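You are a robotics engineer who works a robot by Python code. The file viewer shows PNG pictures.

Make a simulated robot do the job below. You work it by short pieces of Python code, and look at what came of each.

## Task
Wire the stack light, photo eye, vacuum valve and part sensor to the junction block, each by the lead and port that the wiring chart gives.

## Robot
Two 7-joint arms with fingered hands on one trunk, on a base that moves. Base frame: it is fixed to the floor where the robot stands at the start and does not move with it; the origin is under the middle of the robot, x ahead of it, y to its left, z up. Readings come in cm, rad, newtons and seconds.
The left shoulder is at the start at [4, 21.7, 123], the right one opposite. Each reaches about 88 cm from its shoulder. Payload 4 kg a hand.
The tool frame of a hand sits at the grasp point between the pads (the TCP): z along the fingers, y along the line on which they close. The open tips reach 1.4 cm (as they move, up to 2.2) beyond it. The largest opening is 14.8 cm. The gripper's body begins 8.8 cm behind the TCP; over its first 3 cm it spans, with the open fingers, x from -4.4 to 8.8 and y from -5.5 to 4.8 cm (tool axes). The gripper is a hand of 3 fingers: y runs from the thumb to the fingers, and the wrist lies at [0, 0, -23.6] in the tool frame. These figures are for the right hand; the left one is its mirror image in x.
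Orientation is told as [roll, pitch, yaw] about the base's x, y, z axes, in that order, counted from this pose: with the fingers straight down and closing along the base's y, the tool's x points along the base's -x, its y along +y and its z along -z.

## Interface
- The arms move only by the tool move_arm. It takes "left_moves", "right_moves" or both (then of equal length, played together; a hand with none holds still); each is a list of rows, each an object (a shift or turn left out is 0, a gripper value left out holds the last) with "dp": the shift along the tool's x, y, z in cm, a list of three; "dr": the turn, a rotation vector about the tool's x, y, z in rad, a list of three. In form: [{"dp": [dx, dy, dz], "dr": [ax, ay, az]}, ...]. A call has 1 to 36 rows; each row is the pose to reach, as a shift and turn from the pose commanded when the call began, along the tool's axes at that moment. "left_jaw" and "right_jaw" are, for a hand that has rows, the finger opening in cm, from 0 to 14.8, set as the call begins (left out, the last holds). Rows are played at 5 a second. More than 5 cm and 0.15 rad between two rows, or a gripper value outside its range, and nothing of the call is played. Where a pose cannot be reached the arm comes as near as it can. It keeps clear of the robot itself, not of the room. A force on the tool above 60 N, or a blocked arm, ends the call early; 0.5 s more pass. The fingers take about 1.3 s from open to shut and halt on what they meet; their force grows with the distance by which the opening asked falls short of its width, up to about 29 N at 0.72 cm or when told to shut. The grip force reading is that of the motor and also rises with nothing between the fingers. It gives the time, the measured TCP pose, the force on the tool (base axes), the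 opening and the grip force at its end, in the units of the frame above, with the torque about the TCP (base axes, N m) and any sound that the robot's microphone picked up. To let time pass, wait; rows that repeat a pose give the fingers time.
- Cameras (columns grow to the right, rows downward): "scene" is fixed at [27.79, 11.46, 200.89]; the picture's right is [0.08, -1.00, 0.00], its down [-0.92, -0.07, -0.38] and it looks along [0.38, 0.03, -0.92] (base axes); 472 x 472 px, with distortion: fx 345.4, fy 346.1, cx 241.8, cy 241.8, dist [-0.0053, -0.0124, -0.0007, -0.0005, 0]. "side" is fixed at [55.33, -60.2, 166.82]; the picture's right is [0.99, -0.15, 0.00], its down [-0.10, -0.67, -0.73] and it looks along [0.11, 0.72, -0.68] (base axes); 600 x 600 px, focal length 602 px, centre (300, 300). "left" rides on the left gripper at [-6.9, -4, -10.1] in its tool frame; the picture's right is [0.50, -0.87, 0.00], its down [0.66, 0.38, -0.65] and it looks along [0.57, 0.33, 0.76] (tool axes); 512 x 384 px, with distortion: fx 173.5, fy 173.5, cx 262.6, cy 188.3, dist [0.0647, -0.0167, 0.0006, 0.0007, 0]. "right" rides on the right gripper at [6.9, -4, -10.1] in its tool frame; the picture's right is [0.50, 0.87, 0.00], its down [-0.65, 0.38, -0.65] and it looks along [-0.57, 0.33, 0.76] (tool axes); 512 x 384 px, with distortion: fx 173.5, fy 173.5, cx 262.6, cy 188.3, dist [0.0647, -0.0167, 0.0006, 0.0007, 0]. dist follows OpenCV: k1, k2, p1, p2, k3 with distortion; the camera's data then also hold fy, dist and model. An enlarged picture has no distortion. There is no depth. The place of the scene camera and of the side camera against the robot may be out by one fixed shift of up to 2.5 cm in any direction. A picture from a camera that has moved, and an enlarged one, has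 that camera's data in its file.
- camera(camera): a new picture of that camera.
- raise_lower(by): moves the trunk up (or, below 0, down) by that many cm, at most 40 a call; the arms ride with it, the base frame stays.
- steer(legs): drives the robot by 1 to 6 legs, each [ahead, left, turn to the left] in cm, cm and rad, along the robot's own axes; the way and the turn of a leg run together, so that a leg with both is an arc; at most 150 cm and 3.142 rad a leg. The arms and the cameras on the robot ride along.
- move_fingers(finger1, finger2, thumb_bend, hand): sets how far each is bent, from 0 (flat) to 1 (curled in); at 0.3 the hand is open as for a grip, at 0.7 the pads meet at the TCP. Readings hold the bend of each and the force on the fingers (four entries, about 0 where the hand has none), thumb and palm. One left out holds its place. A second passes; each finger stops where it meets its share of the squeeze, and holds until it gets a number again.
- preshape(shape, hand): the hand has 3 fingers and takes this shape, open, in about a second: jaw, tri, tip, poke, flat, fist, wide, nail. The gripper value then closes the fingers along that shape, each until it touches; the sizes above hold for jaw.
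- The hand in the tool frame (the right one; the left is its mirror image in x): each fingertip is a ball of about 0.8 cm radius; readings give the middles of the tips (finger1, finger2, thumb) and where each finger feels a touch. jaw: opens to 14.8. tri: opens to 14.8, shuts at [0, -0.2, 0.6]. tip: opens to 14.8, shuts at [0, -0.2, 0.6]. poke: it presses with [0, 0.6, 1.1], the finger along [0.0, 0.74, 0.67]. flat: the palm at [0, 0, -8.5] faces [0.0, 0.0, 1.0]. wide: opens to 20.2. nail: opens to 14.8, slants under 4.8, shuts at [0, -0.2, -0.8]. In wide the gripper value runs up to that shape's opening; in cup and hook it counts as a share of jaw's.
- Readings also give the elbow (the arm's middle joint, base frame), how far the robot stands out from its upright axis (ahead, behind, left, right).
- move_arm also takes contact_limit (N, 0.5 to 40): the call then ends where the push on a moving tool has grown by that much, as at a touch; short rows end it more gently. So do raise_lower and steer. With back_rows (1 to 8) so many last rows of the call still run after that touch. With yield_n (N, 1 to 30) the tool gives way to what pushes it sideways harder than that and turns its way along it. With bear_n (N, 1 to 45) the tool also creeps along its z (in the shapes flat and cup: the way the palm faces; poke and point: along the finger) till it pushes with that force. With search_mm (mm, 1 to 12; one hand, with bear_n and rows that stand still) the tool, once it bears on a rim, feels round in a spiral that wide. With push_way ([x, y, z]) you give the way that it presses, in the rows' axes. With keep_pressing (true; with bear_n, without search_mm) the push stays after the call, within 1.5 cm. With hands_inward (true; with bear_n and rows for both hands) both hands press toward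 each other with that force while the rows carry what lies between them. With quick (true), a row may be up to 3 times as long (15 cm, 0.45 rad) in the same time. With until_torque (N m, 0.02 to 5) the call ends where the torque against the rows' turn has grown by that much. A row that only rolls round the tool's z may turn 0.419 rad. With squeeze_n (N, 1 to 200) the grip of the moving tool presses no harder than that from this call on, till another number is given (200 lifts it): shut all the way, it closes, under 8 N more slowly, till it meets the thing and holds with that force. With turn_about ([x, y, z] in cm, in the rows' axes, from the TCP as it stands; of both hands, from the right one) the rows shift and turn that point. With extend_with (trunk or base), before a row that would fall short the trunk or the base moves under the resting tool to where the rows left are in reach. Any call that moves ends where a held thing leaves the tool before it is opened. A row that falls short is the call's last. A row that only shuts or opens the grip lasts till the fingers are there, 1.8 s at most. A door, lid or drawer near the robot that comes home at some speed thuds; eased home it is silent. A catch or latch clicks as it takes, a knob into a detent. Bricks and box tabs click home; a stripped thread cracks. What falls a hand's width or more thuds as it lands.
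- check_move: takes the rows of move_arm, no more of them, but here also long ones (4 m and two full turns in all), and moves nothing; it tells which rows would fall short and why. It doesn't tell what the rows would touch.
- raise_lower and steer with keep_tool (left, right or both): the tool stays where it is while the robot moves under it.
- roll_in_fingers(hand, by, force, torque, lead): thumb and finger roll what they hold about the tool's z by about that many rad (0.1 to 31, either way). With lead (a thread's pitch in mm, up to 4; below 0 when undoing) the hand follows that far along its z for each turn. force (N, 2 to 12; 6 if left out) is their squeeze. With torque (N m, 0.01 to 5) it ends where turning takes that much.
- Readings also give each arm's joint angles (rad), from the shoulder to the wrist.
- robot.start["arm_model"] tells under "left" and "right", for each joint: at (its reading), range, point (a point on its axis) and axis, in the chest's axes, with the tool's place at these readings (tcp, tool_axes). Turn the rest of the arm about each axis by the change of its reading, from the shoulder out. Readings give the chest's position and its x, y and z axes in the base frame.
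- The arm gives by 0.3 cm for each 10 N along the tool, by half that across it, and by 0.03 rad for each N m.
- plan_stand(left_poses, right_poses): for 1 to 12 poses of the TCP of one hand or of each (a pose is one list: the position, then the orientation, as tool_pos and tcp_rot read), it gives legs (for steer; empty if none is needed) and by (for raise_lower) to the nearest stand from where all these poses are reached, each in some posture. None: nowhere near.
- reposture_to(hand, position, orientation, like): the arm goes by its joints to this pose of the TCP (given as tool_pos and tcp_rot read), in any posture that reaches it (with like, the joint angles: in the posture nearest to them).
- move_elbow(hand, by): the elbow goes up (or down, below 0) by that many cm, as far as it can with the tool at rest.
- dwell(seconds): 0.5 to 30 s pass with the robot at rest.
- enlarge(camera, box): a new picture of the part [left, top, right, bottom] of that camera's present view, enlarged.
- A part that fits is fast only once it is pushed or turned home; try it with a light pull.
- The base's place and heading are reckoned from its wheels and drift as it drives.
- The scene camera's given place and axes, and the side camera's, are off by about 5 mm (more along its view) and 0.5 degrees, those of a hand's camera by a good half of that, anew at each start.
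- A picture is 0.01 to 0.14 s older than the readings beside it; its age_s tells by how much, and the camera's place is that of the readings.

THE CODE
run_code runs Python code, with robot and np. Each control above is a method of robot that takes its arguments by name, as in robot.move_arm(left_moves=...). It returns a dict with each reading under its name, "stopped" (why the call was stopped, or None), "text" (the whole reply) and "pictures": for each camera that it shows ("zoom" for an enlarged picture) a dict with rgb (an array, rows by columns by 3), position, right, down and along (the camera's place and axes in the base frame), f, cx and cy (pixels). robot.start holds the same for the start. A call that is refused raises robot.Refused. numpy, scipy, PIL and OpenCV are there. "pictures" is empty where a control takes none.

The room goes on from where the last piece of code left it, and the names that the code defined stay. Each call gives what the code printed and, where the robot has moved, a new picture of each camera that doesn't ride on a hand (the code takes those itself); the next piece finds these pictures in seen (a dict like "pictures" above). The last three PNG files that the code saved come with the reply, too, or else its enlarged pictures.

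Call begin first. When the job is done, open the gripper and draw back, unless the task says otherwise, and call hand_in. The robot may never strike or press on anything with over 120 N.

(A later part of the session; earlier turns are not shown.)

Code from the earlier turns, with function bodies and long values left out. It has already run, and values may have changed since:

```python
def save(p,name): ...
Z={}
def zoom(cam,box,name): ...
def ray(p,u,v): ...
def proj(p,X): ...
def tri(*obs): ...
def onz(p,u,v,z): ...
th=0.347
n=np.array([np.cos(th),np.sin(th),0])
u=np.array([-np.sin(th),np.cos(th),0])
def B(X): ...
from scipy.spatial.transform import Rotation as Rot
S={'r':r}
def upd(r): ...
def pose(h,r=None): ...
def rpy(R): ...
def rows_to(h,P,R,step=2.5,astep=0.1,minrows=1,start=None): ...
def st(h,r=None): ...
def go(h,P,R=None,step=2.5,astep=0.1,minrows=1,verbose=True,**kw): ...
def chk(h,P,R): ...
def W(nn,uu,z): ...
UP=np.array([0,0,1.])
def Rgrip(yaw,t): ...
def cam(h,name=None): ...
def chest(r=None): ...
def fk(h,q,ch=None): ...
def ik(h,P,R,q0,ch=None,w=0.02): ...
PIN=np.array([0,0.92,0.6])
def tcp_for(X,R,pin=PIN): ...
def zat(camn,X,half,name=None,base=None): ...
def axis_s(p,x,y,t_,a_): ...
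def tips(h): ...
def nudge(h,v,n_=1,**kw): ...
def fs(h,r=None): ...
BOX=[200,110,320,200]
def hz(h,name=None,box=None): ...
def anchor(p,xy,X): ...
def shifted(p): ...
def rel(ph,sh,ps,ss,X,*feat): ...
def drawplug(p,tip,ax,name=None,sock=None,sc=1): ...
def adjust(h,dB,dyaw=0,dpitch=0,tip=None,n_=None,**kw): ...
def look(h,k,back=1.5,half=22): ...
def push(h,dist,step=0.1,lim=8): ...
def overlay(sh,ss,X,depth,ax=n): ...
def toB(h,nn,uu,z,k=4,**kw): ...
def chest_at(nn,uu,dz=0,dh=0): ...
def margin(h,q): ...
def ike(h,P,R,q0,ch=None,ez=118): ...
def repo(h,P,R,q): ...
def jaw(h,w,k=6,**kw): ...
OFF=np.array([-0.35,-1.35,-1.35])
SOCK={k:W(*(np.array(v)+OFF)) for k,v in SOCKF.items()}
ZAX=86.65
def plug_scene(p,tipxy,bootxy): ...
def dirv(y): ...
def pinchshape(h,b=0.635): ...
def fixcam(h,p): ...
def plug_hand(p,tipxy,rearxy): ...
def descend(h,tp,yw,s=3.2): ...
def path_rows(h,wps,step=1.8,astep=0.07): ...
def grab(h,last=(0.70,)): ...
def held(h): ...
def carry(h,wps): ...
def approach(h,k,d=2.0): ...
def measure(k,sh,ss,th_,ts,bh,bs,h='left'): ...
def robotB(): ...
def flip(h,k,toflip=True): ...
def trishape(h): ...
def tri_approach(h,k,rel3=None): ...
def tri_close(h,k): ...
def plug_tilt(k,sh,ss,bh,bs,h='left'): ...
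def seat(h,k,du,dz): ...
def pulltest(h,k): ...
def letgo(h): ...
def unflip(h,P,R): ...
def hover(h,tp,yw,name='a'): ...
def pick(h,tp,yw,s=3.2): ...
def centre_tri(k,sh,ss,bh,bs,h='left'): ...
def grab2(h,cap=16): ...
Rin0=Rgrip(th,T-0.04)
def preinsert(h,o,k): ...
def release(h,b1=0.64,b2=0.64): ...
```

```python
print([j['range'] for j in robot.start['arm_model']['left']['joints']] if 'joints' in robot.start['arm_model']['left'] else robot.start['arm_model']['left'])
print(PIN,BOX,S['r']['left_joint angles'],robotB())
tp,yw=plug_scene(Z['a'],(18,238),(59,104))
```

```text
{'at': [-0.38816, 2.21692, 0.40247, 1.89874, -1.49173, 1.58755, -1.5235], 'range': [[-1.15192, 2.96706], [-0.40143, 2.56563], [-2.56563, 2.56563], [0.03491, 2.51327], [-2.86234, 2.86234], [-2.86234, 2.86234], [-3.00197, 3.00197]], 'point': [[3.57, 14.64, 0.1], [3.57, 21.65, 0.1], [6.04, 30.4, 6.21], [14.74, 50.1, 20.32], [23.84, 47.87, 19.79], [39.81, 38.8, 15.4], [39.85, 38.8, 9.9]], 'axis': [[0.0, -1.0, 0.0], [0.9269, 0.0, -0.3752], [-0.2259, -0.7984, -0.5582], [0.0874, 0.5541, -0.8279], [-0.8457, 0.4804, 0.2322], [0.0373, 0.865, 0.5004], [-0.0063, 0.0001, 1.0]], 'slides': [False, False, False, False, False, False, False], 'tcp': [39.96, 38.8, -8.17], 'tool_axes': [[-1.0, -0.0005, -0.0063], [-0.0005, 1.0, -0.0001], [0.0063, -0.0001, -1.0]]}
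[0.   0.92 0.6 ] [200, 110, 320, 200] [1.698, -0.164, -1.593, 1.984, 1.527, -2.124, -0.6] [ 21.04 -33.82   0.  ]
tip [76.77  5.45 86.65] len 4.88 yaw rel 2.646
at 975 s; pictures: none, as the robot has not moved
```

```python
go('left',W(66,-36,112),Rgrip(th,0.75))
upd(robot.steer(legs=[[0,12,0]]));print(robotB(),S['r']['robot x, y, heading'],S['r']['stopped'])
pinchshape('left',0.64)
Gm=tp-2.6*dirv(yw)
for name,q0 in (('unfl',np.array([1.5,0.9,-1.3,2.0,-1.7,1.5,-0.7])),('flip',np.array([1.5,0.6,-1.5,2.2,1.4,-2.0,-0.7]))):
  for tl in (0.15,0.4):
    q=q0.copy()
    for yr,G_ in ((-0.5,Gm),(-1.2,Gm),(-1.9,W(80,-2,ZAX+2)),(-2.6,W(80,-8,ZAX)),(-3.0,W(80,-8,ZAX))):
        R=Rgrip(th+yr,tl);q,e,el=ike('left',tcp_for(G_,R),R,q,ez=122);print(name,tl,yr,q.round(2),round(e,2),B(el))
```

```text
left pos [74.31, -11.43, 112.15] B [ 65.99 -36.02 112.15] rpy [-0.751, -0.004, 1.915] F [-0.5, 0.9, 0.2] stop None
   err [-0.    0.02 -0.15] 0.005
[ 21.22 -22.19   0.  ] [27.5, -13.65, 0.35] None
[[-1.73, 0.95, 0.53], [1.6, 1.0, 0.68], [-0.05, 2.83, -3.91]]
unfl 0.15 -0.5 [ 1.5   0.66 -1.92  1.36 -1.91  1.2  -0.12] 0.0 [ 55.14  19.63 121.49]
unfl 0.15 -1.2 [ 1.49  0.64 -1.93  1.27 -1.75  1.23 -0.96] 0.0 [ 55.45  19.14 121.39]
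unfl 0.15 -1.9 [ 1.5   0.49 -1.88  1.16 -1.74  1.41 -1.7 ] 0.0 [ 58.16  14.18 121.56]
unfl 0.15 -2.6 [ 1.5   0.29 -1.99  1.   -1.64  1.45 -2.39] 0.0 [ 60.41   7.26 121.11]
unfl 0.15 -3.0 [ 1.51  0.25 -2.01  0.96 -1.67  1.5  -2.81] 0.0 [ 60.67   6.04 121.17]
unfl 0.4 -0.5 [ 1.48  0.81 -1.95  1.57 -2.03  0.87  0.16] 0.0 [ 51.77  23.9  121.38]
unfl 0.4 -1.2 [ 1.48  0.76 -1.95  1.31 -1.44  0.97 -1.1 ] 0.0 [ 52.89  22.58 121.12]
unfl 0.4 -1.9 [ 1.49  0.5  -1.94  0.97 -1.35  1.4  -2.02] 0.0 [ 57.96  14.5  121.  ]
unfl 0.4 -2.6 [ 1.39  0.09 -1.99  0.36 -1.54  1.87 -3.  ] 0.08 [ 60.64   0.09 117.01]
unfl 0.4 -3.0 [ 1.48  0.19 -2.05  0.78 -1.57  1.7  -3.  ] 3.35 [ 60.92   3.8  120.26]
flip 0.15 -0.5 [ 1.47  0.67 -1.88  1.36  1.88 -1.23 -2.59] 0.0 [ 54.97  19.78 120.93]
flip 0.15 -1.2 [ 0.75  0.15  0.    1.34  1.58 -2.86 -3.  ] 1.86 [ 51.73   4.84 100.49]
flip 0.15 -1.9 [ 0.9   0.33 -0.59  1.46  2.15 -2.86 -3.  ] 7.09 [ 53.81   9.62 104.85]
flip 0.15 -2.6 [ 1.02  0.33 -1.01  1.72  2.37 -2.86 -3.  ] 17.02 [ 55.83   8.77 107.66]
flip 0.15 -3.0 [ 1.12  0.34 -1.24  1.92  2.45 -2.86 -3.  ] 23.3 [ 57.1    8.92 110.29]
flip 0.4 -0.5 [ 1.48  0.81 -1.94  1.57  1.57 -0.88 -2.53] 0.0 [ 51.7   23.95 121.2 ]
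flip 0.4 -1.2 [ 1.8   0.64 -2.57  1.7   1.48 -0.34 -3.  ] 7.5 [ 54.71  20.03 129.23]
flip 0.4 -1.9 [ 1.8   0.52 -2.57  1.82  0.98 -0.31 -3.  ] 15.73 [ 56.96  16.23 129.63]
flip 0.4 -2.6 [ 1.39  0.09 -2.    0.36 -1.52  1.87 -3.  ] 0.08 [ 60.65   0.08 117.04]
flip 0.4 -3.0 [ 1.48  0.19 -2.05  0.78 -1.57  1.7  -3.  ] 3.35 [ 60.92   3.8  120.26]
at 983 s; pictures: scene, side
```

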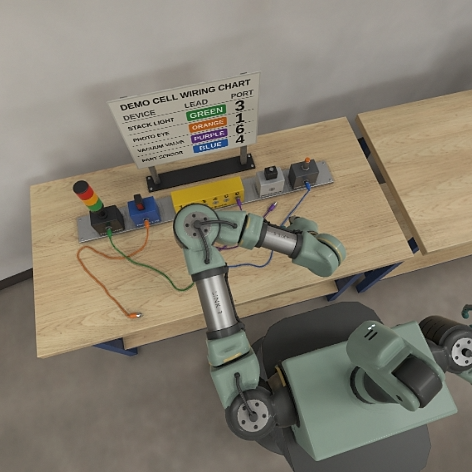

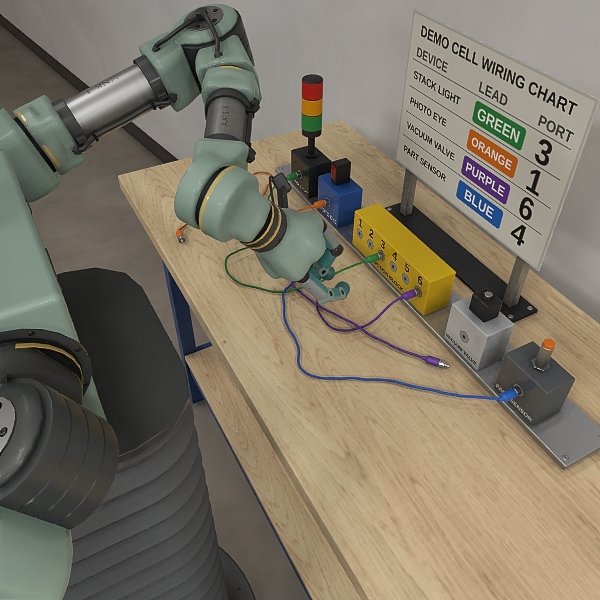

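```python
hy=yw-np.pi
Rr=Rgrip(hy,0.15)
go('left',W(68,-8,112),Rgrip(th,0.5))
unflip('left',W(70,0,110),Rr)
go('left',tcp_for(Gm+UP*10,Rr),Rr)
go('left',tcp_for(Gm+UP*4.5,Rr),Rr,step=1.2,contact_limit=4)
print(S['r']['left_joint angles'],B(np.array(S['r']['left_elbow'])))
Z['a']=fixcam('left',zat('left',Gm,38,'a'))
```

```text
left pos [66.88, 15.62, 111.58] B [ 68.21  -8.06 111.58] rpy [-0.503, 0.0, 1.913] F [-0.5, -0.1, 0.3] stop None
   err [-0.21 -0.02  0.42] 0.006
[ 1.56  0.81 -1.26  1.89 -2.31  2.15 -0.16] 0.0 [ 52.01  23.92 125.3 ]
left pos [65.83, 23.69, 110.0] B [ 69.96  -0.11 110.  ] rpy [-0.152, 0.003, 1.419] F [-0.2, 0.4, -0.2] stop None
[1.592, 0.819, -1.299, 1.913, -2.267, 2.11, -0.134] [ 51.9   24.71 125.83]
left pos [73.52, 31.04, 97.21] B [79.69  4.19 97.21] rpy [-0.143, -0.003, 1.428] F [-1.3, 0.0, -0.5] stop None
   err [ 0.2  -0.31  0.17] 0.009
left pos [73.87, 30.51, 92.07] B [79.84  3.57 92.07] rpy [-0.149, -0.004, 1.419] F [-0.5, -0.3, 0.8] stop None
   err [-0.15  0.22 -0.19] 0.005
[1.258, 0.703, -1.33, 1.445, -2.368, 1.716, -0.314] [ 53.79  21.09 116.03]
at 996 s; pictures: scene, side, a.png
```

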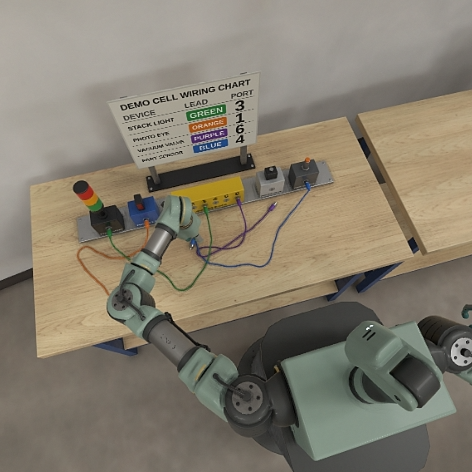

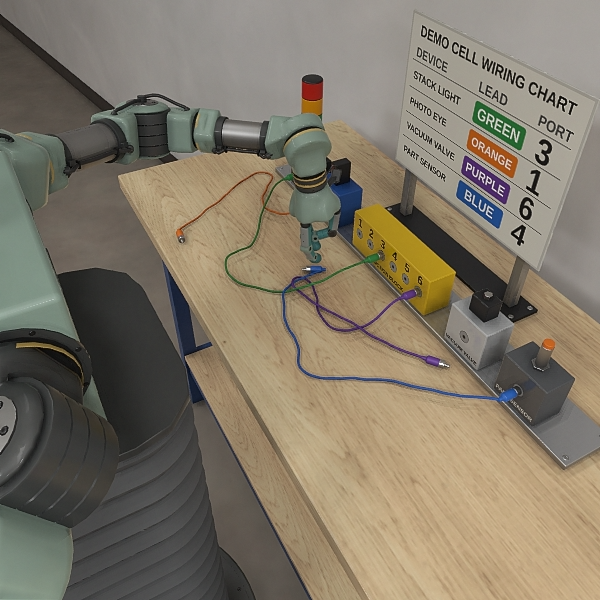

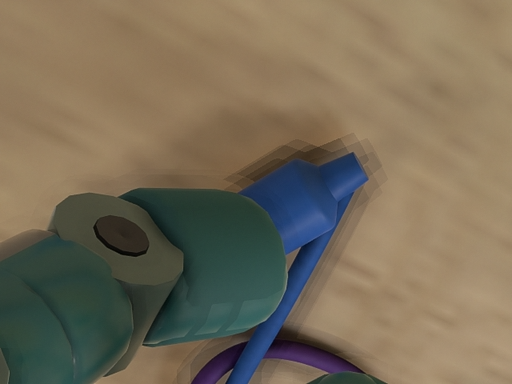

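```python
go('left',tcp_for(Gm+UP*4.5-dirv(hy)*4.0,Rr),Rr,step=1.2,contact_limit=4)
Z['a']=fixcam('left',zat('left',Gm,42,'a'))
```

```text
left pos [69.76, 31.38, 91.87] B [76.27  5.79 91.87] rpy [-0.16, 0.002, 1.421] F [0.9, -0.8, 0.3] stop None
   err [ 0.01 -0.06  0.01] 0.01
at 998 s; pictures: scene, side, a.png
```

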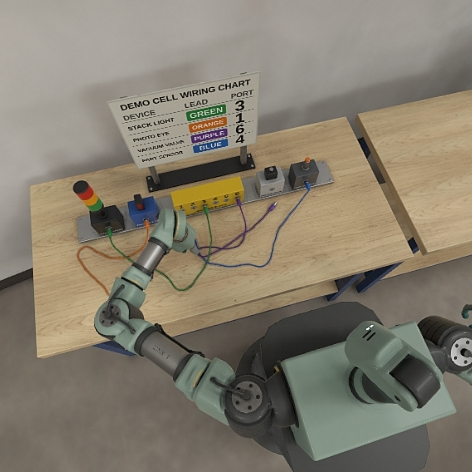

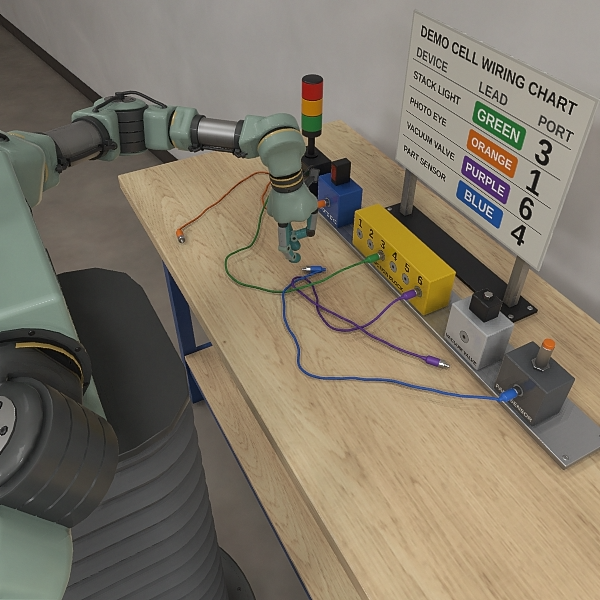

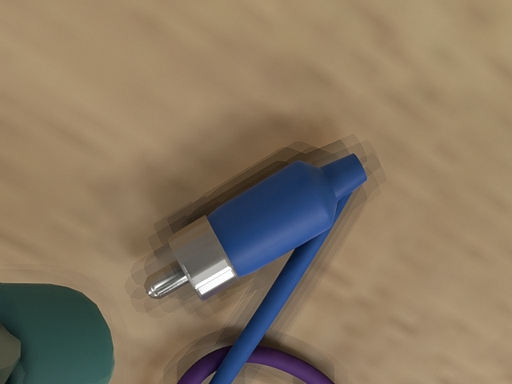

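```python
tp,yw=plug_hand(Z['a'],(149,292),(360,167))
boot=onz(Z['a'],360,167,ZAX)
cb=onz(Z['a'],262,322,86.2);print('boot',B(boot),'cable',B(cb),'rel',(cb-tp)@dirv(yw),(cb-tp)@dirv(yw+np.pi/2))
hy=yw-np.pi;Rr=Rgrip(hy,0.15)
G=tp-1.5*dirv(yw)+0.1*dirv(yw-np.pi/2)
go('left',tcp_for(G+UP*3,Rr),Rr,step=1.2)
go('left',tcp_for(G+UP*0.45,Rr),Rr,step=0.4,contact_limit=2.5);fs('left')
hz('left','a')
```

```text
tip [76.23  5.55 86.65] len 4.96 yaw rel 2.633
boot [80.57  3.13 86.65] cable [76.64  2.68 86.2 ] rel -1.7542118759092935 2.3066243751225195
left pos [72.26, 30.85, 90.49] B [78.44  4.44 90.49] rpy [-0.145, 0.006, 1.411] F [0.3, -0.6, 0.6] stop None
   err [-0.15  0.02 -0.11] 0.008
left pos [72.03, 30.94, 87.96] B [78.26  4.6  87.96] rpy [-0.153, -0.005, 1.412] F [0.3, -0.9, 2.1] stop stopped in row 7 (left hand): the force on the tool changed by as much as was asked; the commanded pose now lies on the row's line, as far along as the tool got
   err [ 0.08 -0.07 -0.13] 0.006
tips [[-1.63, 0.97, 0.62], [1.59, 0.91, 0.62]] bend [0.64, 0.64, 1.0] ff [0.0, 0.0, 0.1, 0.0, 0.1, 0.1] touch None grip 0.1 F [0.3, -0.9, 2.1] stopped in row 7 (left hand): the force on the tool changed by as much as was asked; the commanded pose now lies on the row's line, as far along as the tool got
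at 1002 s; pictures: scene, side, a.png
```

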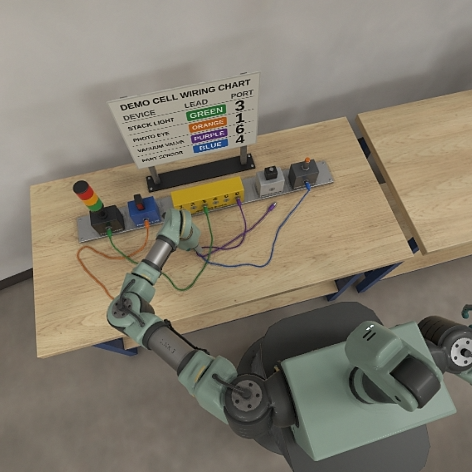

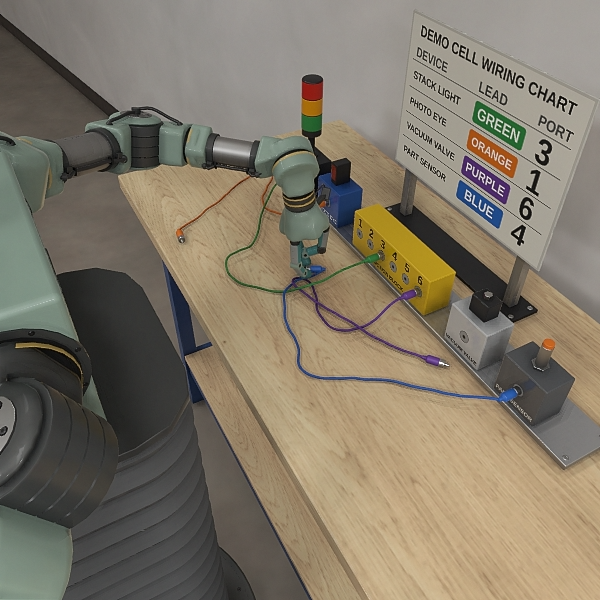

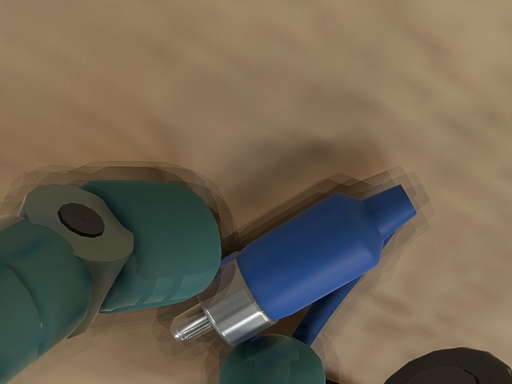

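```python
upd(robot.dwell(seconds=1));st('left');fs('left')
zat('side',G-W(*OFF),20,'b')
zat('side',G-W(*OFF)+UP*8,70,'c')
```

```text
left pos [72.02, 30.95, 87.96] B [78.25  4.61 87.96] rpy [-0.153, -0.005, 1.412] F [-0.23, -0.29, 2.1] stop None
tips [[-1.63, 0.97, 0.62], [1.59, 0.91, 0.62]] bend [0.64, 0.64, 1.0] ff [0.0, 0.0, 0.1, 0.0, 0.1, 0.0] touch None grip 0.1 F [-0.8, -0.4, 1.8] None
at 1003 s; pictures: scene, side, b.png, c.png
```

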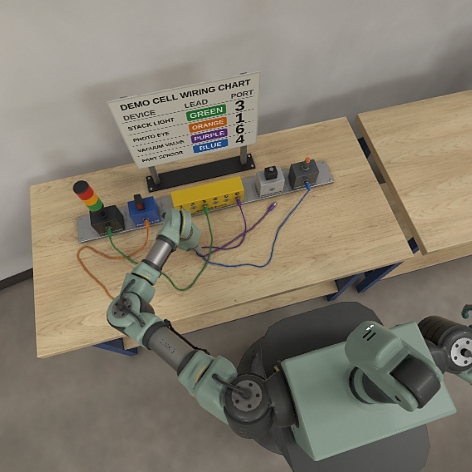

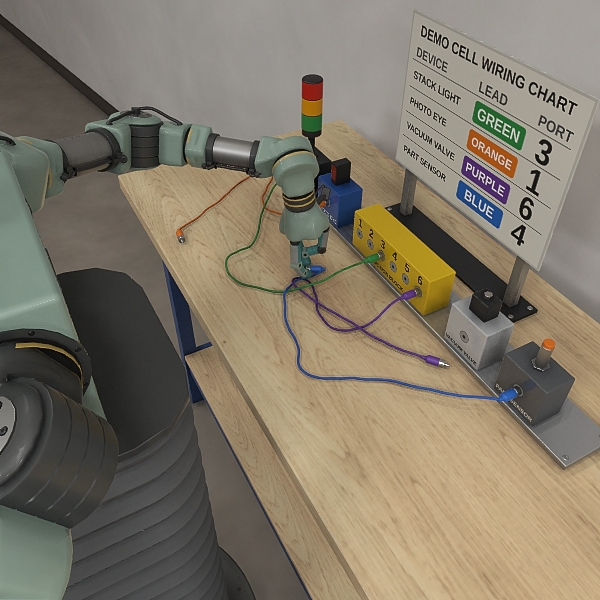

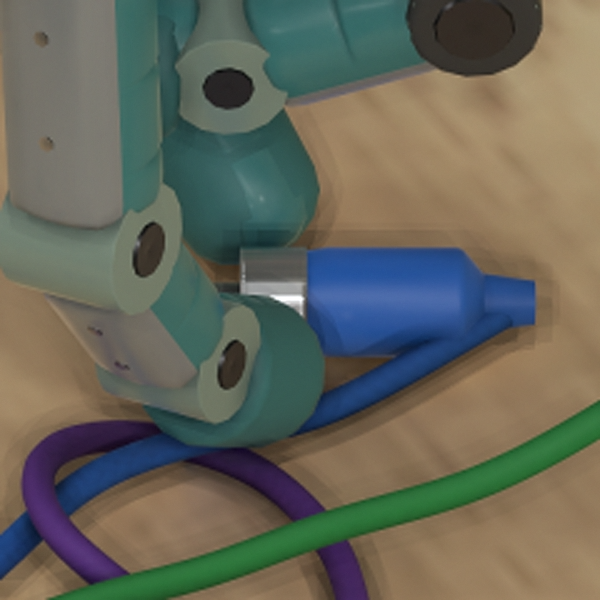

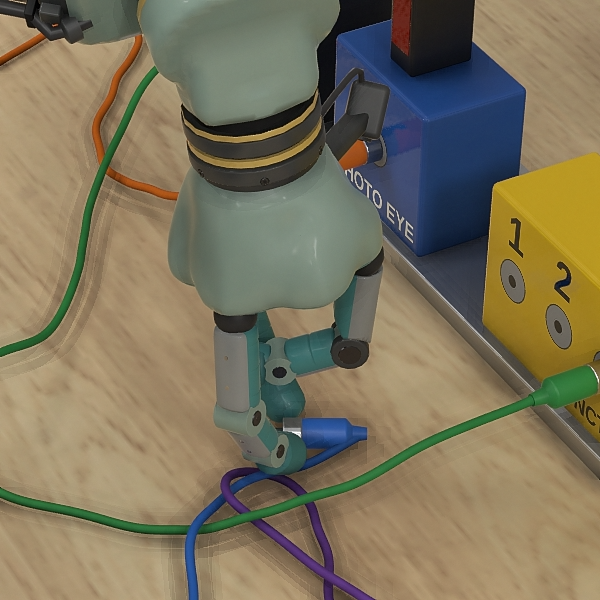

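```python
def swing(h,C,ang,dz=0,step=0.06,**kw):
    p,Ra=pose(h);k=max(2,int(np.ceil(abs(ang)/step)));rows=[]
    for i in range(1,k+1):
        s=i/k;Rd=Rot.from_rotvec(UP*ang*s).as_matrix()
        v=(C+Rd@(p-C))-p+UP*dz*s
        rows.append({'dp':[float(x) for x in Ra.T@v],'dr':[float(x) for x in Ra.T@UP*ang*s]})
    r=upd(robot.move_arm(**{h+'_moves':rows},**kw));st(h);return r
nudge('left',UP*0.12,2)
swing('left',boot,-0.25,contact_limit=4)
swing('left',boot,-0.25,dz=-0.3,contact_limit=4)
swing('left',boot,-0.45,contact_limit=4)
fs('left');print(S['r']['left_joint angles'])
Z['a']=fixcam('left',hz('left','a'))
zat('side',boot-W(*OFF),25,'b')
```

```text
left pos [72.27, 31.64, 88.1] B [78.72  5.18 88.1 ] rpy [-0.15, -0.009, 1.165] F [-0.1, 0.1, 0.6] stop None
left pos [72.58, 32.05, 87.65] B [79.15  5.46 87.65] rpy [-0.147, 0.0, 0.913] F [0.4, 0.2, 0.3] stop None
left pos [73.59, 32.98, 87.7] B [80.42  5.99 87.7 ] rpy [-0.148, -0.002, 0.459] F [0.2, -0.5, 0.0] stop None
tips [[-1.63, 0.97, 0.62], [1.61, 0.99, 0.59]] bend [0.64, 0.64, 1.0] ff [0.0, 0.0, 0.0, 0.1, 0.0, 0.0] touch None grip 0.1 F [0.2, -0.5, 0.0] None
[1.283, 0.668, -1.473, 1.175, -2.089, 1.573, -1.447]
at 1008 s; pictures: scene, side, a.png, b.png
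```

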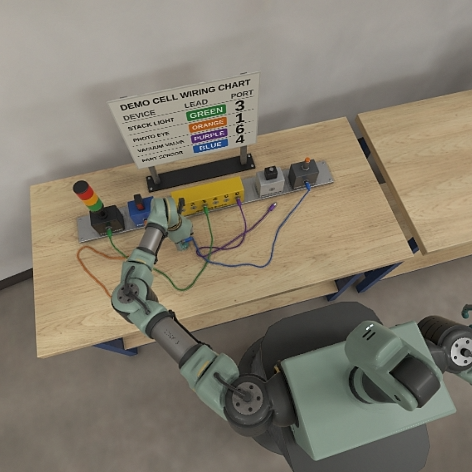

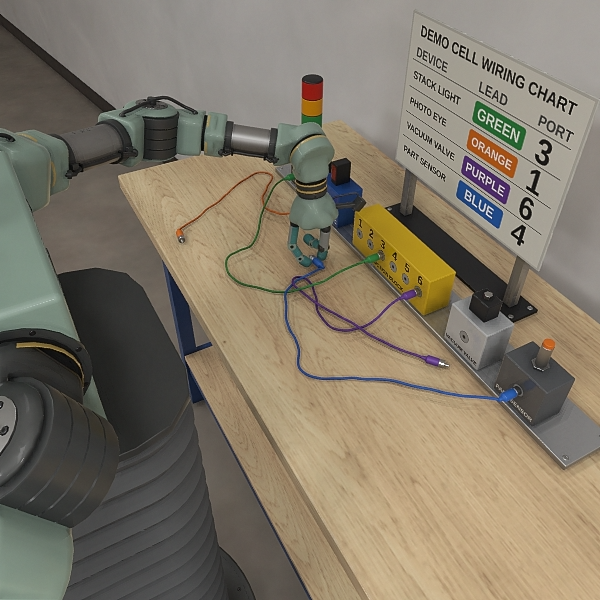

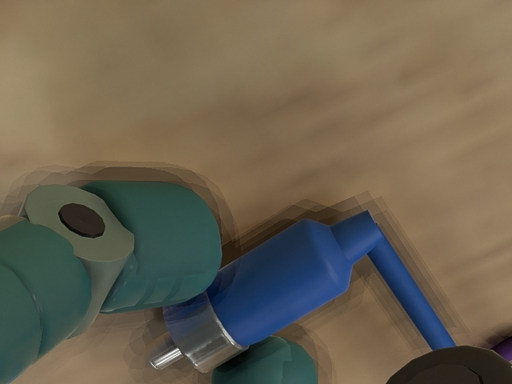

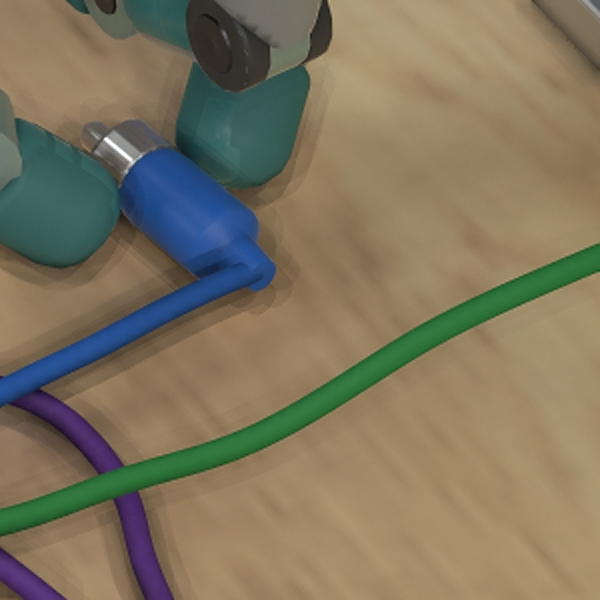

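```python
tp,yw=plug_hand(Z['a'],(153,361),(376,228))
hy=yw-np.pi;Rr=Rgrip(hy,0.15);G=tp-2.9*dirv(yw)
go('left',tcp_for(G+UP*0.5,Rr),Rr,step=0.4,contact_limit=3)
grab2('left')
```

```text
tip [79.93  8.75 86.65] len 4.95 yaw rel 1.713
left pos [73.83, 31.99, 88.0] B [80.31  4.98 88.  ] rpy [-0.15, 0.0, 0.493] F [-0.4, 0.0, -0.1] stop None
   err [ 0.11  0.14 -0.12] 0.003
left pos [74.06, 32.03, 87.6] B [80.54  4.93 87.6 ] rpy [-0.152, 0.001, 0.494] F [-1.1, -0.6, 3.0] stop stopped in row 6 (left hand): the force on the tool changed by as much as was asked; the commanded pose now lies on the row's line, as far along as the tool got
tips [[-1.38, 0.96, 0.53], [1.41, 0.87, 0.6]] bend [0.65, 0.65, 1.0] ff [1.6, 3.0, 0.1, 0.0, 0.0, 0.1] touch [[-0.93, 1.04, 1.1], [0.98, 1.14, 1.24], None] grip 1.8 F [-1.1, -0.6, 3.0] stopped in row 6 (left hand): the force on the tool changed by as much as was asked; the commanded pose now lies on the row's line, as far along as the tool got
tips [[-1.43, 0.79, 0.67], [1.34, 0.82, 0.79]] bend [0.65, 0.65, 1.0] ff [3.5, 3.5, 0.0, 0.0, 0.0, 0.0] touch [[-0.87, 1.02, 1.25], [0.88, 1.0, 1.15], None] grip 3.6 F [-0.4, 1.5, 4.5] None
left pos [73.84, 32.08, 87.87] B [80.35  5.06 87.87] rpy [-0.152, 0.003, 0.494] F [-0.71, 0.69, 1.48] stop None
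tips [[-1.51, 0.82, 0.72], [1.32, 0.8, 0.78]] bend [0.65, 0.65, 1.0] ff [1.6, 3.7, 0.0, 0.0, 0.1, 0.0] touch [[-0.78, 0.77, 0.91], [0.8, 1.0, 1.34], None] grip 2.4 F [0.0, 1.0, 2.1] None
tips [[-1.39, 0.63, 0.84], [1.2, 0.45, 0.67]] bend [0.65, 0.67, 1.0] ff [6.1, 4.3, 0.0, 0.0, 0.1, 0.0] touch [[-0.94, 0.69, 1.17], [0.66, 0.59, 0.78], None] grip 4.7 F [-0.6, 1.3, 2.6] None
tips [[-1.36, 0.52, 0.72], [1.2, 0.3, 0.6]] bend [0.66, 0.68, 1.0] ff [6.2, 6.3, 0.0, 0.0, 0.0, 0.0] touch [[-0.97, 0.48, 1.03], [0.61, 0.34, 0.64], None] grip 6.1 F [0.4, -0.1, 0.7] None
left pos [73.79, 32.04, 87.81] B [80.29  5.04 87.81] rpy [-0.152, 0.003, 0.494] F [-0.03, 0.49, 0.97] stop None
tips [[-1.36, 0.52, 0.72], [1.2, 0.3, 0.6]] bend [0.66, 0.68, 1.0] ff [5.4, 6.2, 0.1, 0.0, 0.1, 0.1] touch [[-0.83, 0.49, 0.86], [0.65, 0.44, 0.69], None] grip 6.3 F [0.2, 0.8, -1.3] None
at 1026 s; pictures: scene, side, a.png
```

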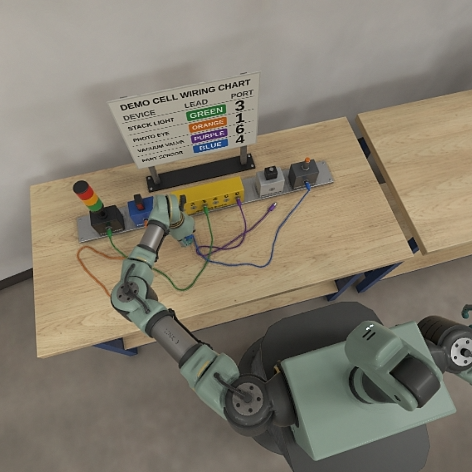

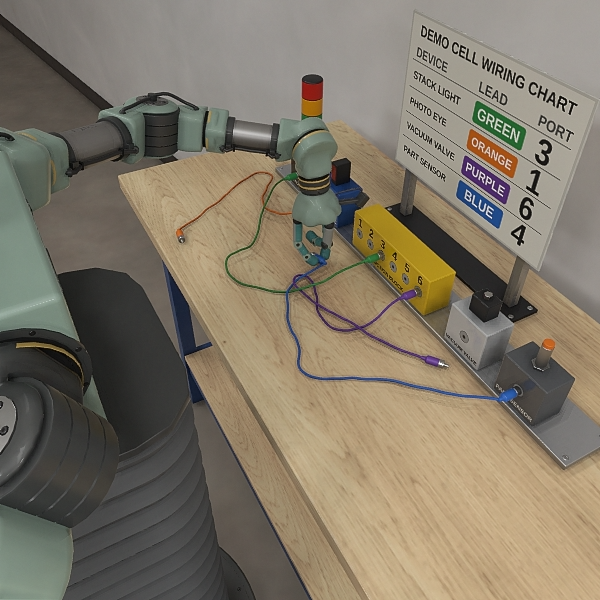

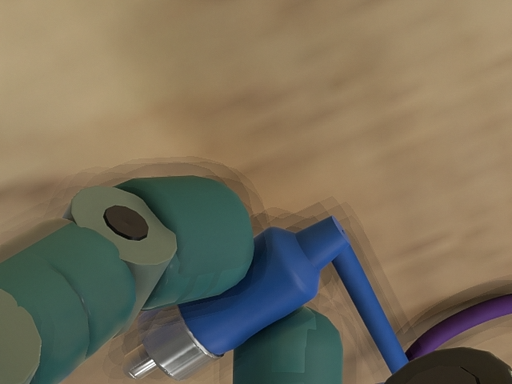

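```python
def wp(nn,uu,dz,yr,tl=0.15):
    R=Rgrip(th+yr,tl);return (tcp_for(W(nn,uu,ZAX+dz),R),R)
ok=carry('left',[wp(79.5,4,2.2,-1.7),wp(78.5,1.5,3,-2.1),wp(78.5,-2,3,-2.4),wp(78.5,-5,3,-2.6)])
print(ok,S['r']['left_joint angles'])
zat('side',W(77,-3,87),45,'b');hz('left','a')
```

```text
left pos [73.53, 30.01, 89.56] B [79.35  3.22 89.56] rpy [-0.15, -0.001, 0.221] F [0.0, 0.3, -0.8] stop None
   err [ 0.05 -0.01  0.02] 0.003
tips [[-1.41, 0.45, 0.82], [1.2, 0.3, 0.6]] bend [0.66, 0.68, 1.0] ff [5.5, 6.1, 0.1, 0.0, 0.2, 0.1] touch [[-0.78, 0.53, 0.94], [0.66, 0.38, 0.68], None] grip 5.5 F [0.0, 0.3, -0.8] None
left pos [73.14, 27.28, 90.34] B [78.06  0.78 90.34] rpy [-0.145, -0.001, -0.185] F [0.6, -0.6, -0.1] stop None
   err [0.02 0.02 0.04] 0.006
tips [[-1.41, 0.55, 0.69], [1.2, 0.3, 0.6]] bend [0.66, 0.68, 1.0] ff [5.6, 6.2, 0.1, 0.0, 0.0, 0.0] touch [[-0.76, 0.55, 0.89], [0.61, 0.44, 0.74], None] grip 6.2 F [0.6, -0.6, -0.1] None
left pos [74.05, 24.1, 90.45] B [77.83 -2.52 90.45] rpy [-0.154, 0.001, -0.485] F [0.5, 0.5, -1.2] stop None
   err [ 0.07 -0.01 -0.07] 0.005
tips [[-1.39, 0.49, 0.83], [1.2, 0.3, 0.6]] bend [0.66, 0.68, 1.0] ff [5.7, 6.2, 0.0, 0.1, 0.0, 0.0] touch [[-0.76, 0.51, 0.86], [0.61, 0.34, 0.72], None] grip 6.2 F [0.5, 0.5, -1.2] None
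left pos [75.08, 21.43, 90.27] B [77.89 -5.38 90.27] rpy [-0.149, -0.002, -0.679] F [-0.5, 0.9, -1.2] stop None
   err [-0.08 -0.07  0.11] 0.004
tips [[-1.28, 0.61, 0.75], [1.2, 0.3, 0.6]] bend [0.66, 0.68, 1.0] ff [5.7, 6.4, 0.0, 0.1, 0.0, 0.1] touch [[-0.83, 0.53, 0.86], [0.63, 0.4, 0.72], None] grip 6.5 F [-0.5, 0.9, -1.2] None
True [1.436, 0.454, -1.686, 1.206, -1.986, 1.679, -2.374]
at 1032 s; pictures: scene, side, b.png, a.png
```

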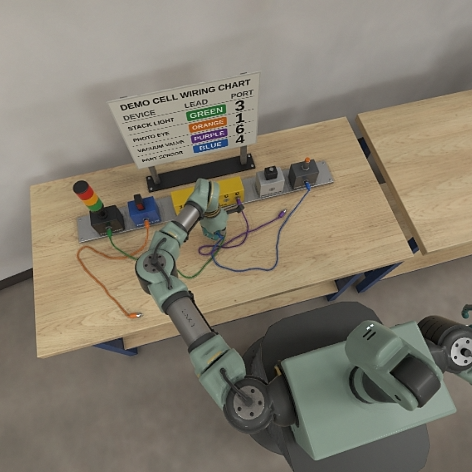

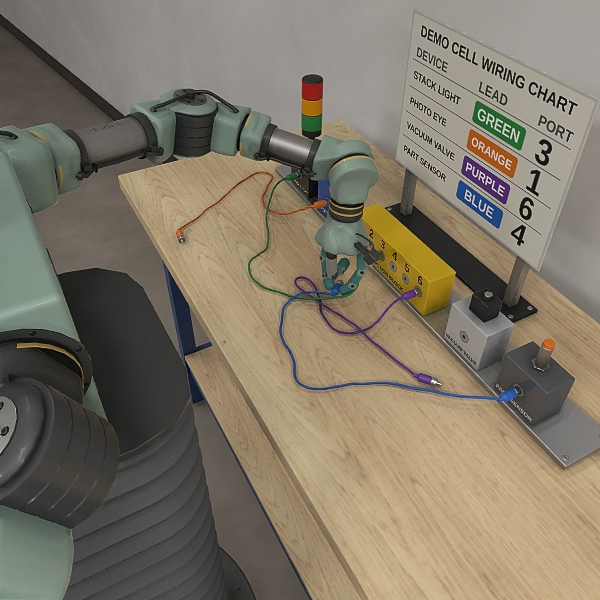

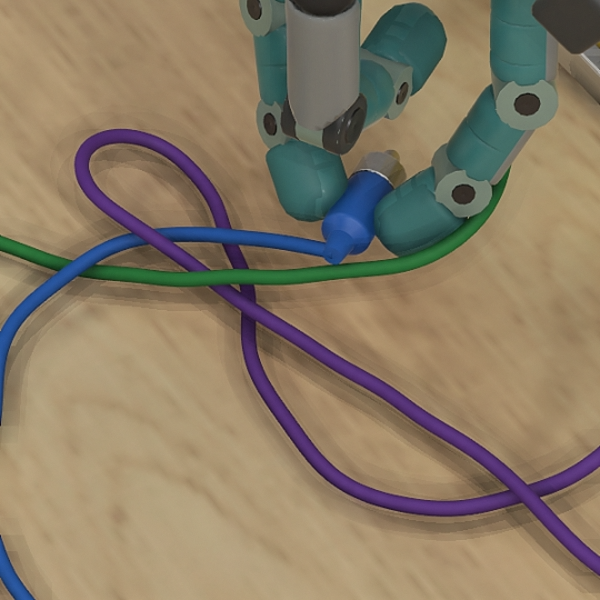

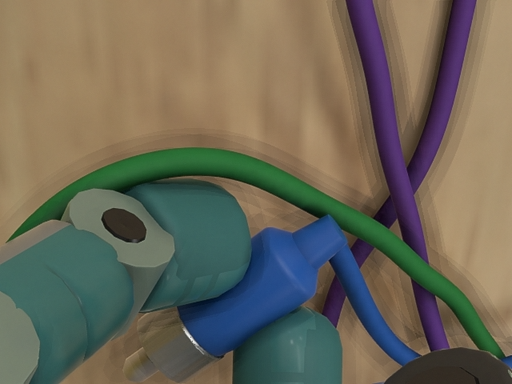

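```python
ok=carry('left',[wp(78.5,-2.5,3.2,-2.6),wp(78.5,-2.5,5.5,-2.6)])
zat('side',W(76,-3,87),45,'b');hz('left','a',[150,60,400,247]);zat('side',W(73,-3,87),22,'c')
```

```text
left pos [74.13, 23.57, 90.51] B [77.73 -3.04 90.51] rpy [-0.149, 0.0, -0.69] F [-0.4, -0.1, 0.3] stop None
   err [0.02 0.14 0.07] 0.008
tips [[-1.47, 0.47, 0.62], [1.2, 0.3, 0.6]] bend [0.66, 0.68, 1.0] ff [5.4, 6.1, 0.0, 0.1, 0.0, 0.1] touch [[-0.79, 0.5, 0.89], [0.65, 0.45, 0.69], None] grip 6.1 F [-0.4, -0.1, 0.3] None
left pos [74.17, 23.78, 92.92] B [77.84 -2.86 92.92] rpy [-0.151, 0.002, -0.68] F [0.4, 0.5, -0.3] stop None
   err [-0.02 -0.07 -0.04] 0.003
tips [[-1.47, 0.47, 0.62], [1.2, 0.3, 0.6]] bend [0.66, 0.68, 1.0] ff [5.3, 6.1, 0.0, 0.0, 0.1, 0.0] touch [[-0.88, 0.54, 0.82], [0.59, 0.39, 0.7], None] grip 6.0 F [0.4, 0.5, -0.3] None
at 1034 s; pictures: scene, side, b.png, a.png, c.png
```

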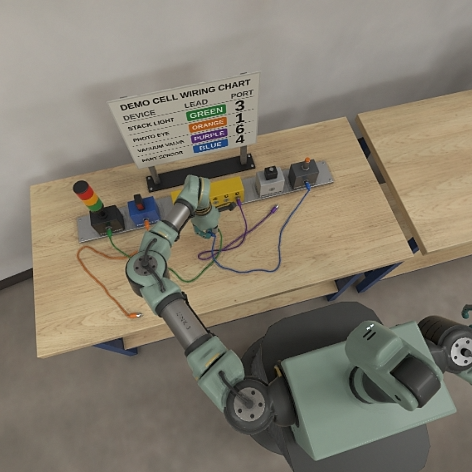

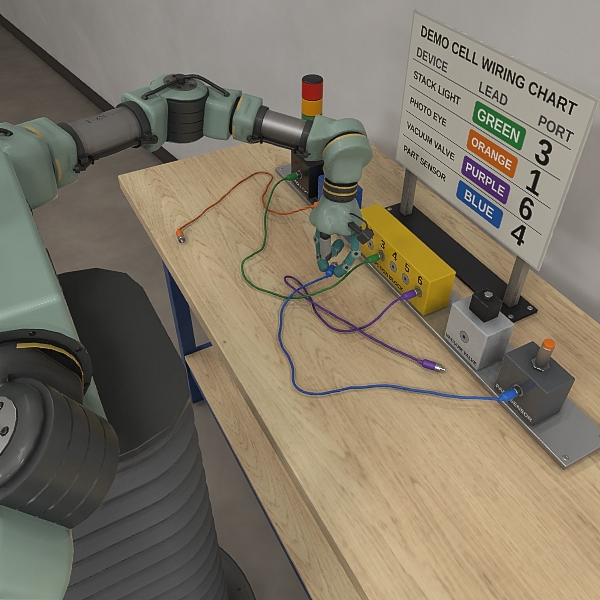

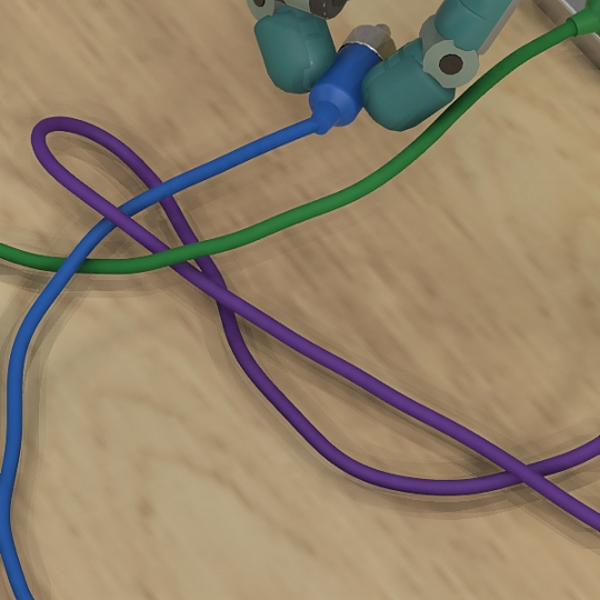

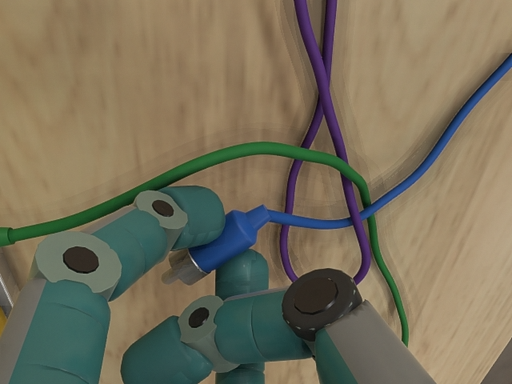

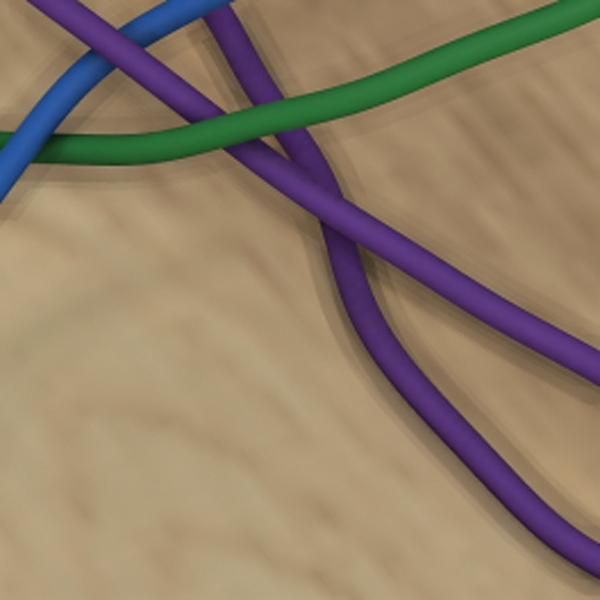

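```python
ok=carry('left',[wp(79,-5.5,5.8,-2.75),wp(80,-8,5.5,-2.9),wp(81,-9.8,4,-3.0)])
print(ok,S['r']['left_joint angles'])
zat('side',W(76,-7,87),45,'b');hz('left','a',[150,60,400,247])
```

```text
left pos [75.52, 21.14, 93.2] B [78.21 -5.8  93.2 ] rpy [-0.145, -0.001, -0.826] F [0.1, 0.2, 0.3] stop None
   err [ 0.04  0.   -0.02] 0.008
tips [[-1.47, 0.47, 0.62], [1.2, 0.3, 0.6]] bend [0.66, 0.68, 1.0] ff [5.3, 6.1, 0.0, 0.0, 0.0, 0.1] touch [[-0.79, 0.45, 0.93], [0.56, 0.43, 0.7], None] grip 5.6 F [0.1, 0.2, 0.3] None
left pos [77.29, 19.23, 92.84] B [79.22 -8.2  92.84] rpy [-0.151, 0.001, -0.988] F [0.1, 0.2, -0.9] stop None
   err [-0.02 -0.    0.04] 0.006
tips [[-1.47, 0.47, 0.62], [1.2, 0.3, 0.6]] bend [0.66, 0.68, 1.0] ff [5.3, 6.1, 0.0, 0.0, 0.0, 0.1] touch [[-0.78, 0.45, 0.96], [0.59, 0.31, 0.7], None] grip 5.5 F [0.1, 0.2, -0.9] None
left pos [78.77, 17.98, 91.48] B [80.19 -9.88 91.48] rpy [-0.146, -0.003, -1.078] F [0.6, -0.9, -0.6] stop None
   err [ 0.01 -0.03 -0.1 ] 0.007
tips [[-1.47, 0.47, 0.62], [1.2, 0.3, 0.6]] bend [0.66, 0.68, 1.0] ff [5.3, 6.2, 0.0, 0.0, 0.1, 0.0] touch [[-0.78, 0.56, 0.92], [0.62, 0.4, 0.71], None] grip 5.8 F [0.6, -0.9, -0.6] None
True [1.491, 0.26, -1.772, 0.984, -1.929, 1.726, -2.829]
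at 1037 s; pictures: scene, side, b.png, a.png
```

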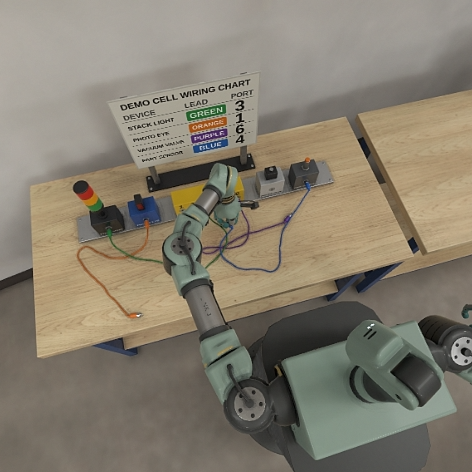

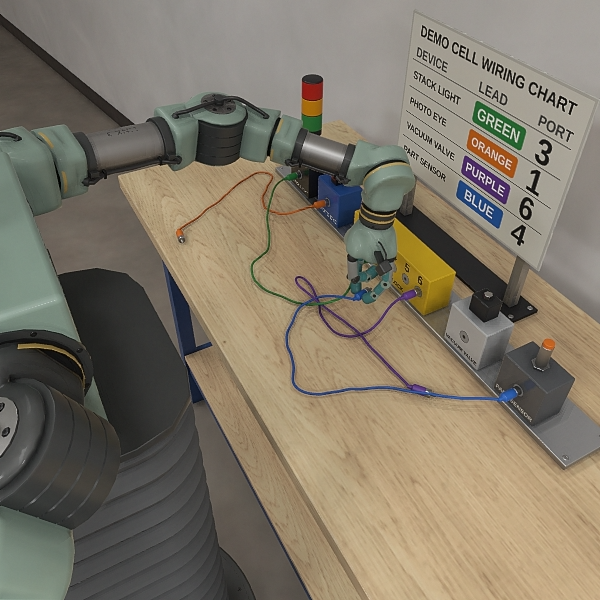

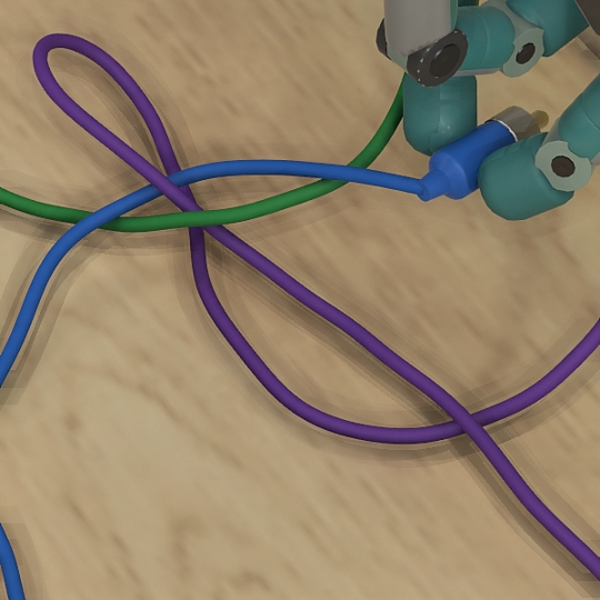

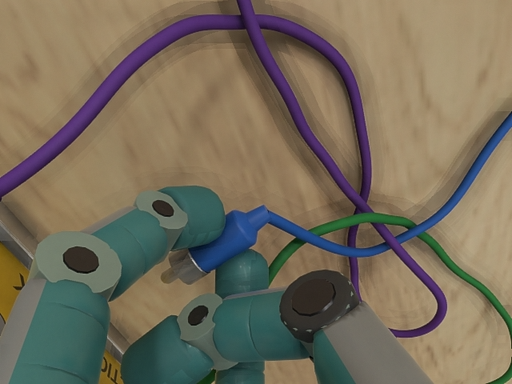

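```python
ok=carry('left',[wp(82,-10.5,1.8,-3.0)])
P_,R_=wp(82,-10.5,0.1,-3.0)
go('left',P_,R_,step=0.2,contact_limit=2.5);fs('left')
upd(robot.move_fingers(finger1=0.635,finger2=0.635,hand='left'));upd(robot.dwell(seconds=0.6));fs('left')
hz('left','a')
nudge('left',UP*4,6,contact_limit=4);st('left')
zat('side',W(78,-9,87),45,'b')
```

```text
left pos [80.01, 17.61, 89.12] B [ 81.23 -10.65  89.12] rpy [-0.15, -0.001, -1.087] F [-0.5, 1.0, 0.5] stop None
   err [-0.05  0.02  0.06] 0.005
tips [[-1.47, 0.47, 0.62], [1.2, 0.3, 0.6]] bend [0.66, 0.68, 1.0] ff [5.2, 6.3, 0.0, 0.0, 0.0, 0.0] touch [[-0.83, 0.5, 0.87], [0.6, 0.45, 0.72], None] grip 5.8 F [-0.5, 1.0, 0.5] None
left pos [79.91, 17.53, 87.8] B [ 81.11 -10.69  87.8 ] rpy [-0.15, 0.0, -1.079] F [0.0, 1.5, 2.1] stop stopped in row 9 (left hand): the force on the tool changed by as much as was asked; the commanded pose now lies on the row's line, as far along as the tool got
   err [ 0.05  0.1  -0.32] 0.003
tips [[-1.29, 0.52, 0.67], [1.2, 0.3, 0.6]] bend [0.66, 0.68, 1.0] ff [5.8, 7.2, 0.0, 0.0, 0.0, 0.0] touch [[-0.88, 0.49, 0.85], [0.6, 0.41, 0.74], None] grip 6.6 F [0.0, 1.5, 2.1] stopped in row 9 (left hand): the force on the tool changed by as much as was asked; the commanded pose now lies on the row's line, as far along as the tool got
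tips [[-1.8, 0.81, 0.66], [1.83, 0.78, 0.62]] bend [0.63, 0.64, 1.0] ff [0.1, 0.1, 0.0, 0.0, 0.0, 0.0] touch None grip 0.1 F [-1.0, 0.7, 0.7] None
left pos [79.95, 17.58, 91.69] B [ 81.16 -10.66  91.69] rpy [-0.152, -0.001, -1.078] F [0.2, 0.2, -0.2] stop None
at 1045 s; pictures: scene, side, a.png, b.png
```

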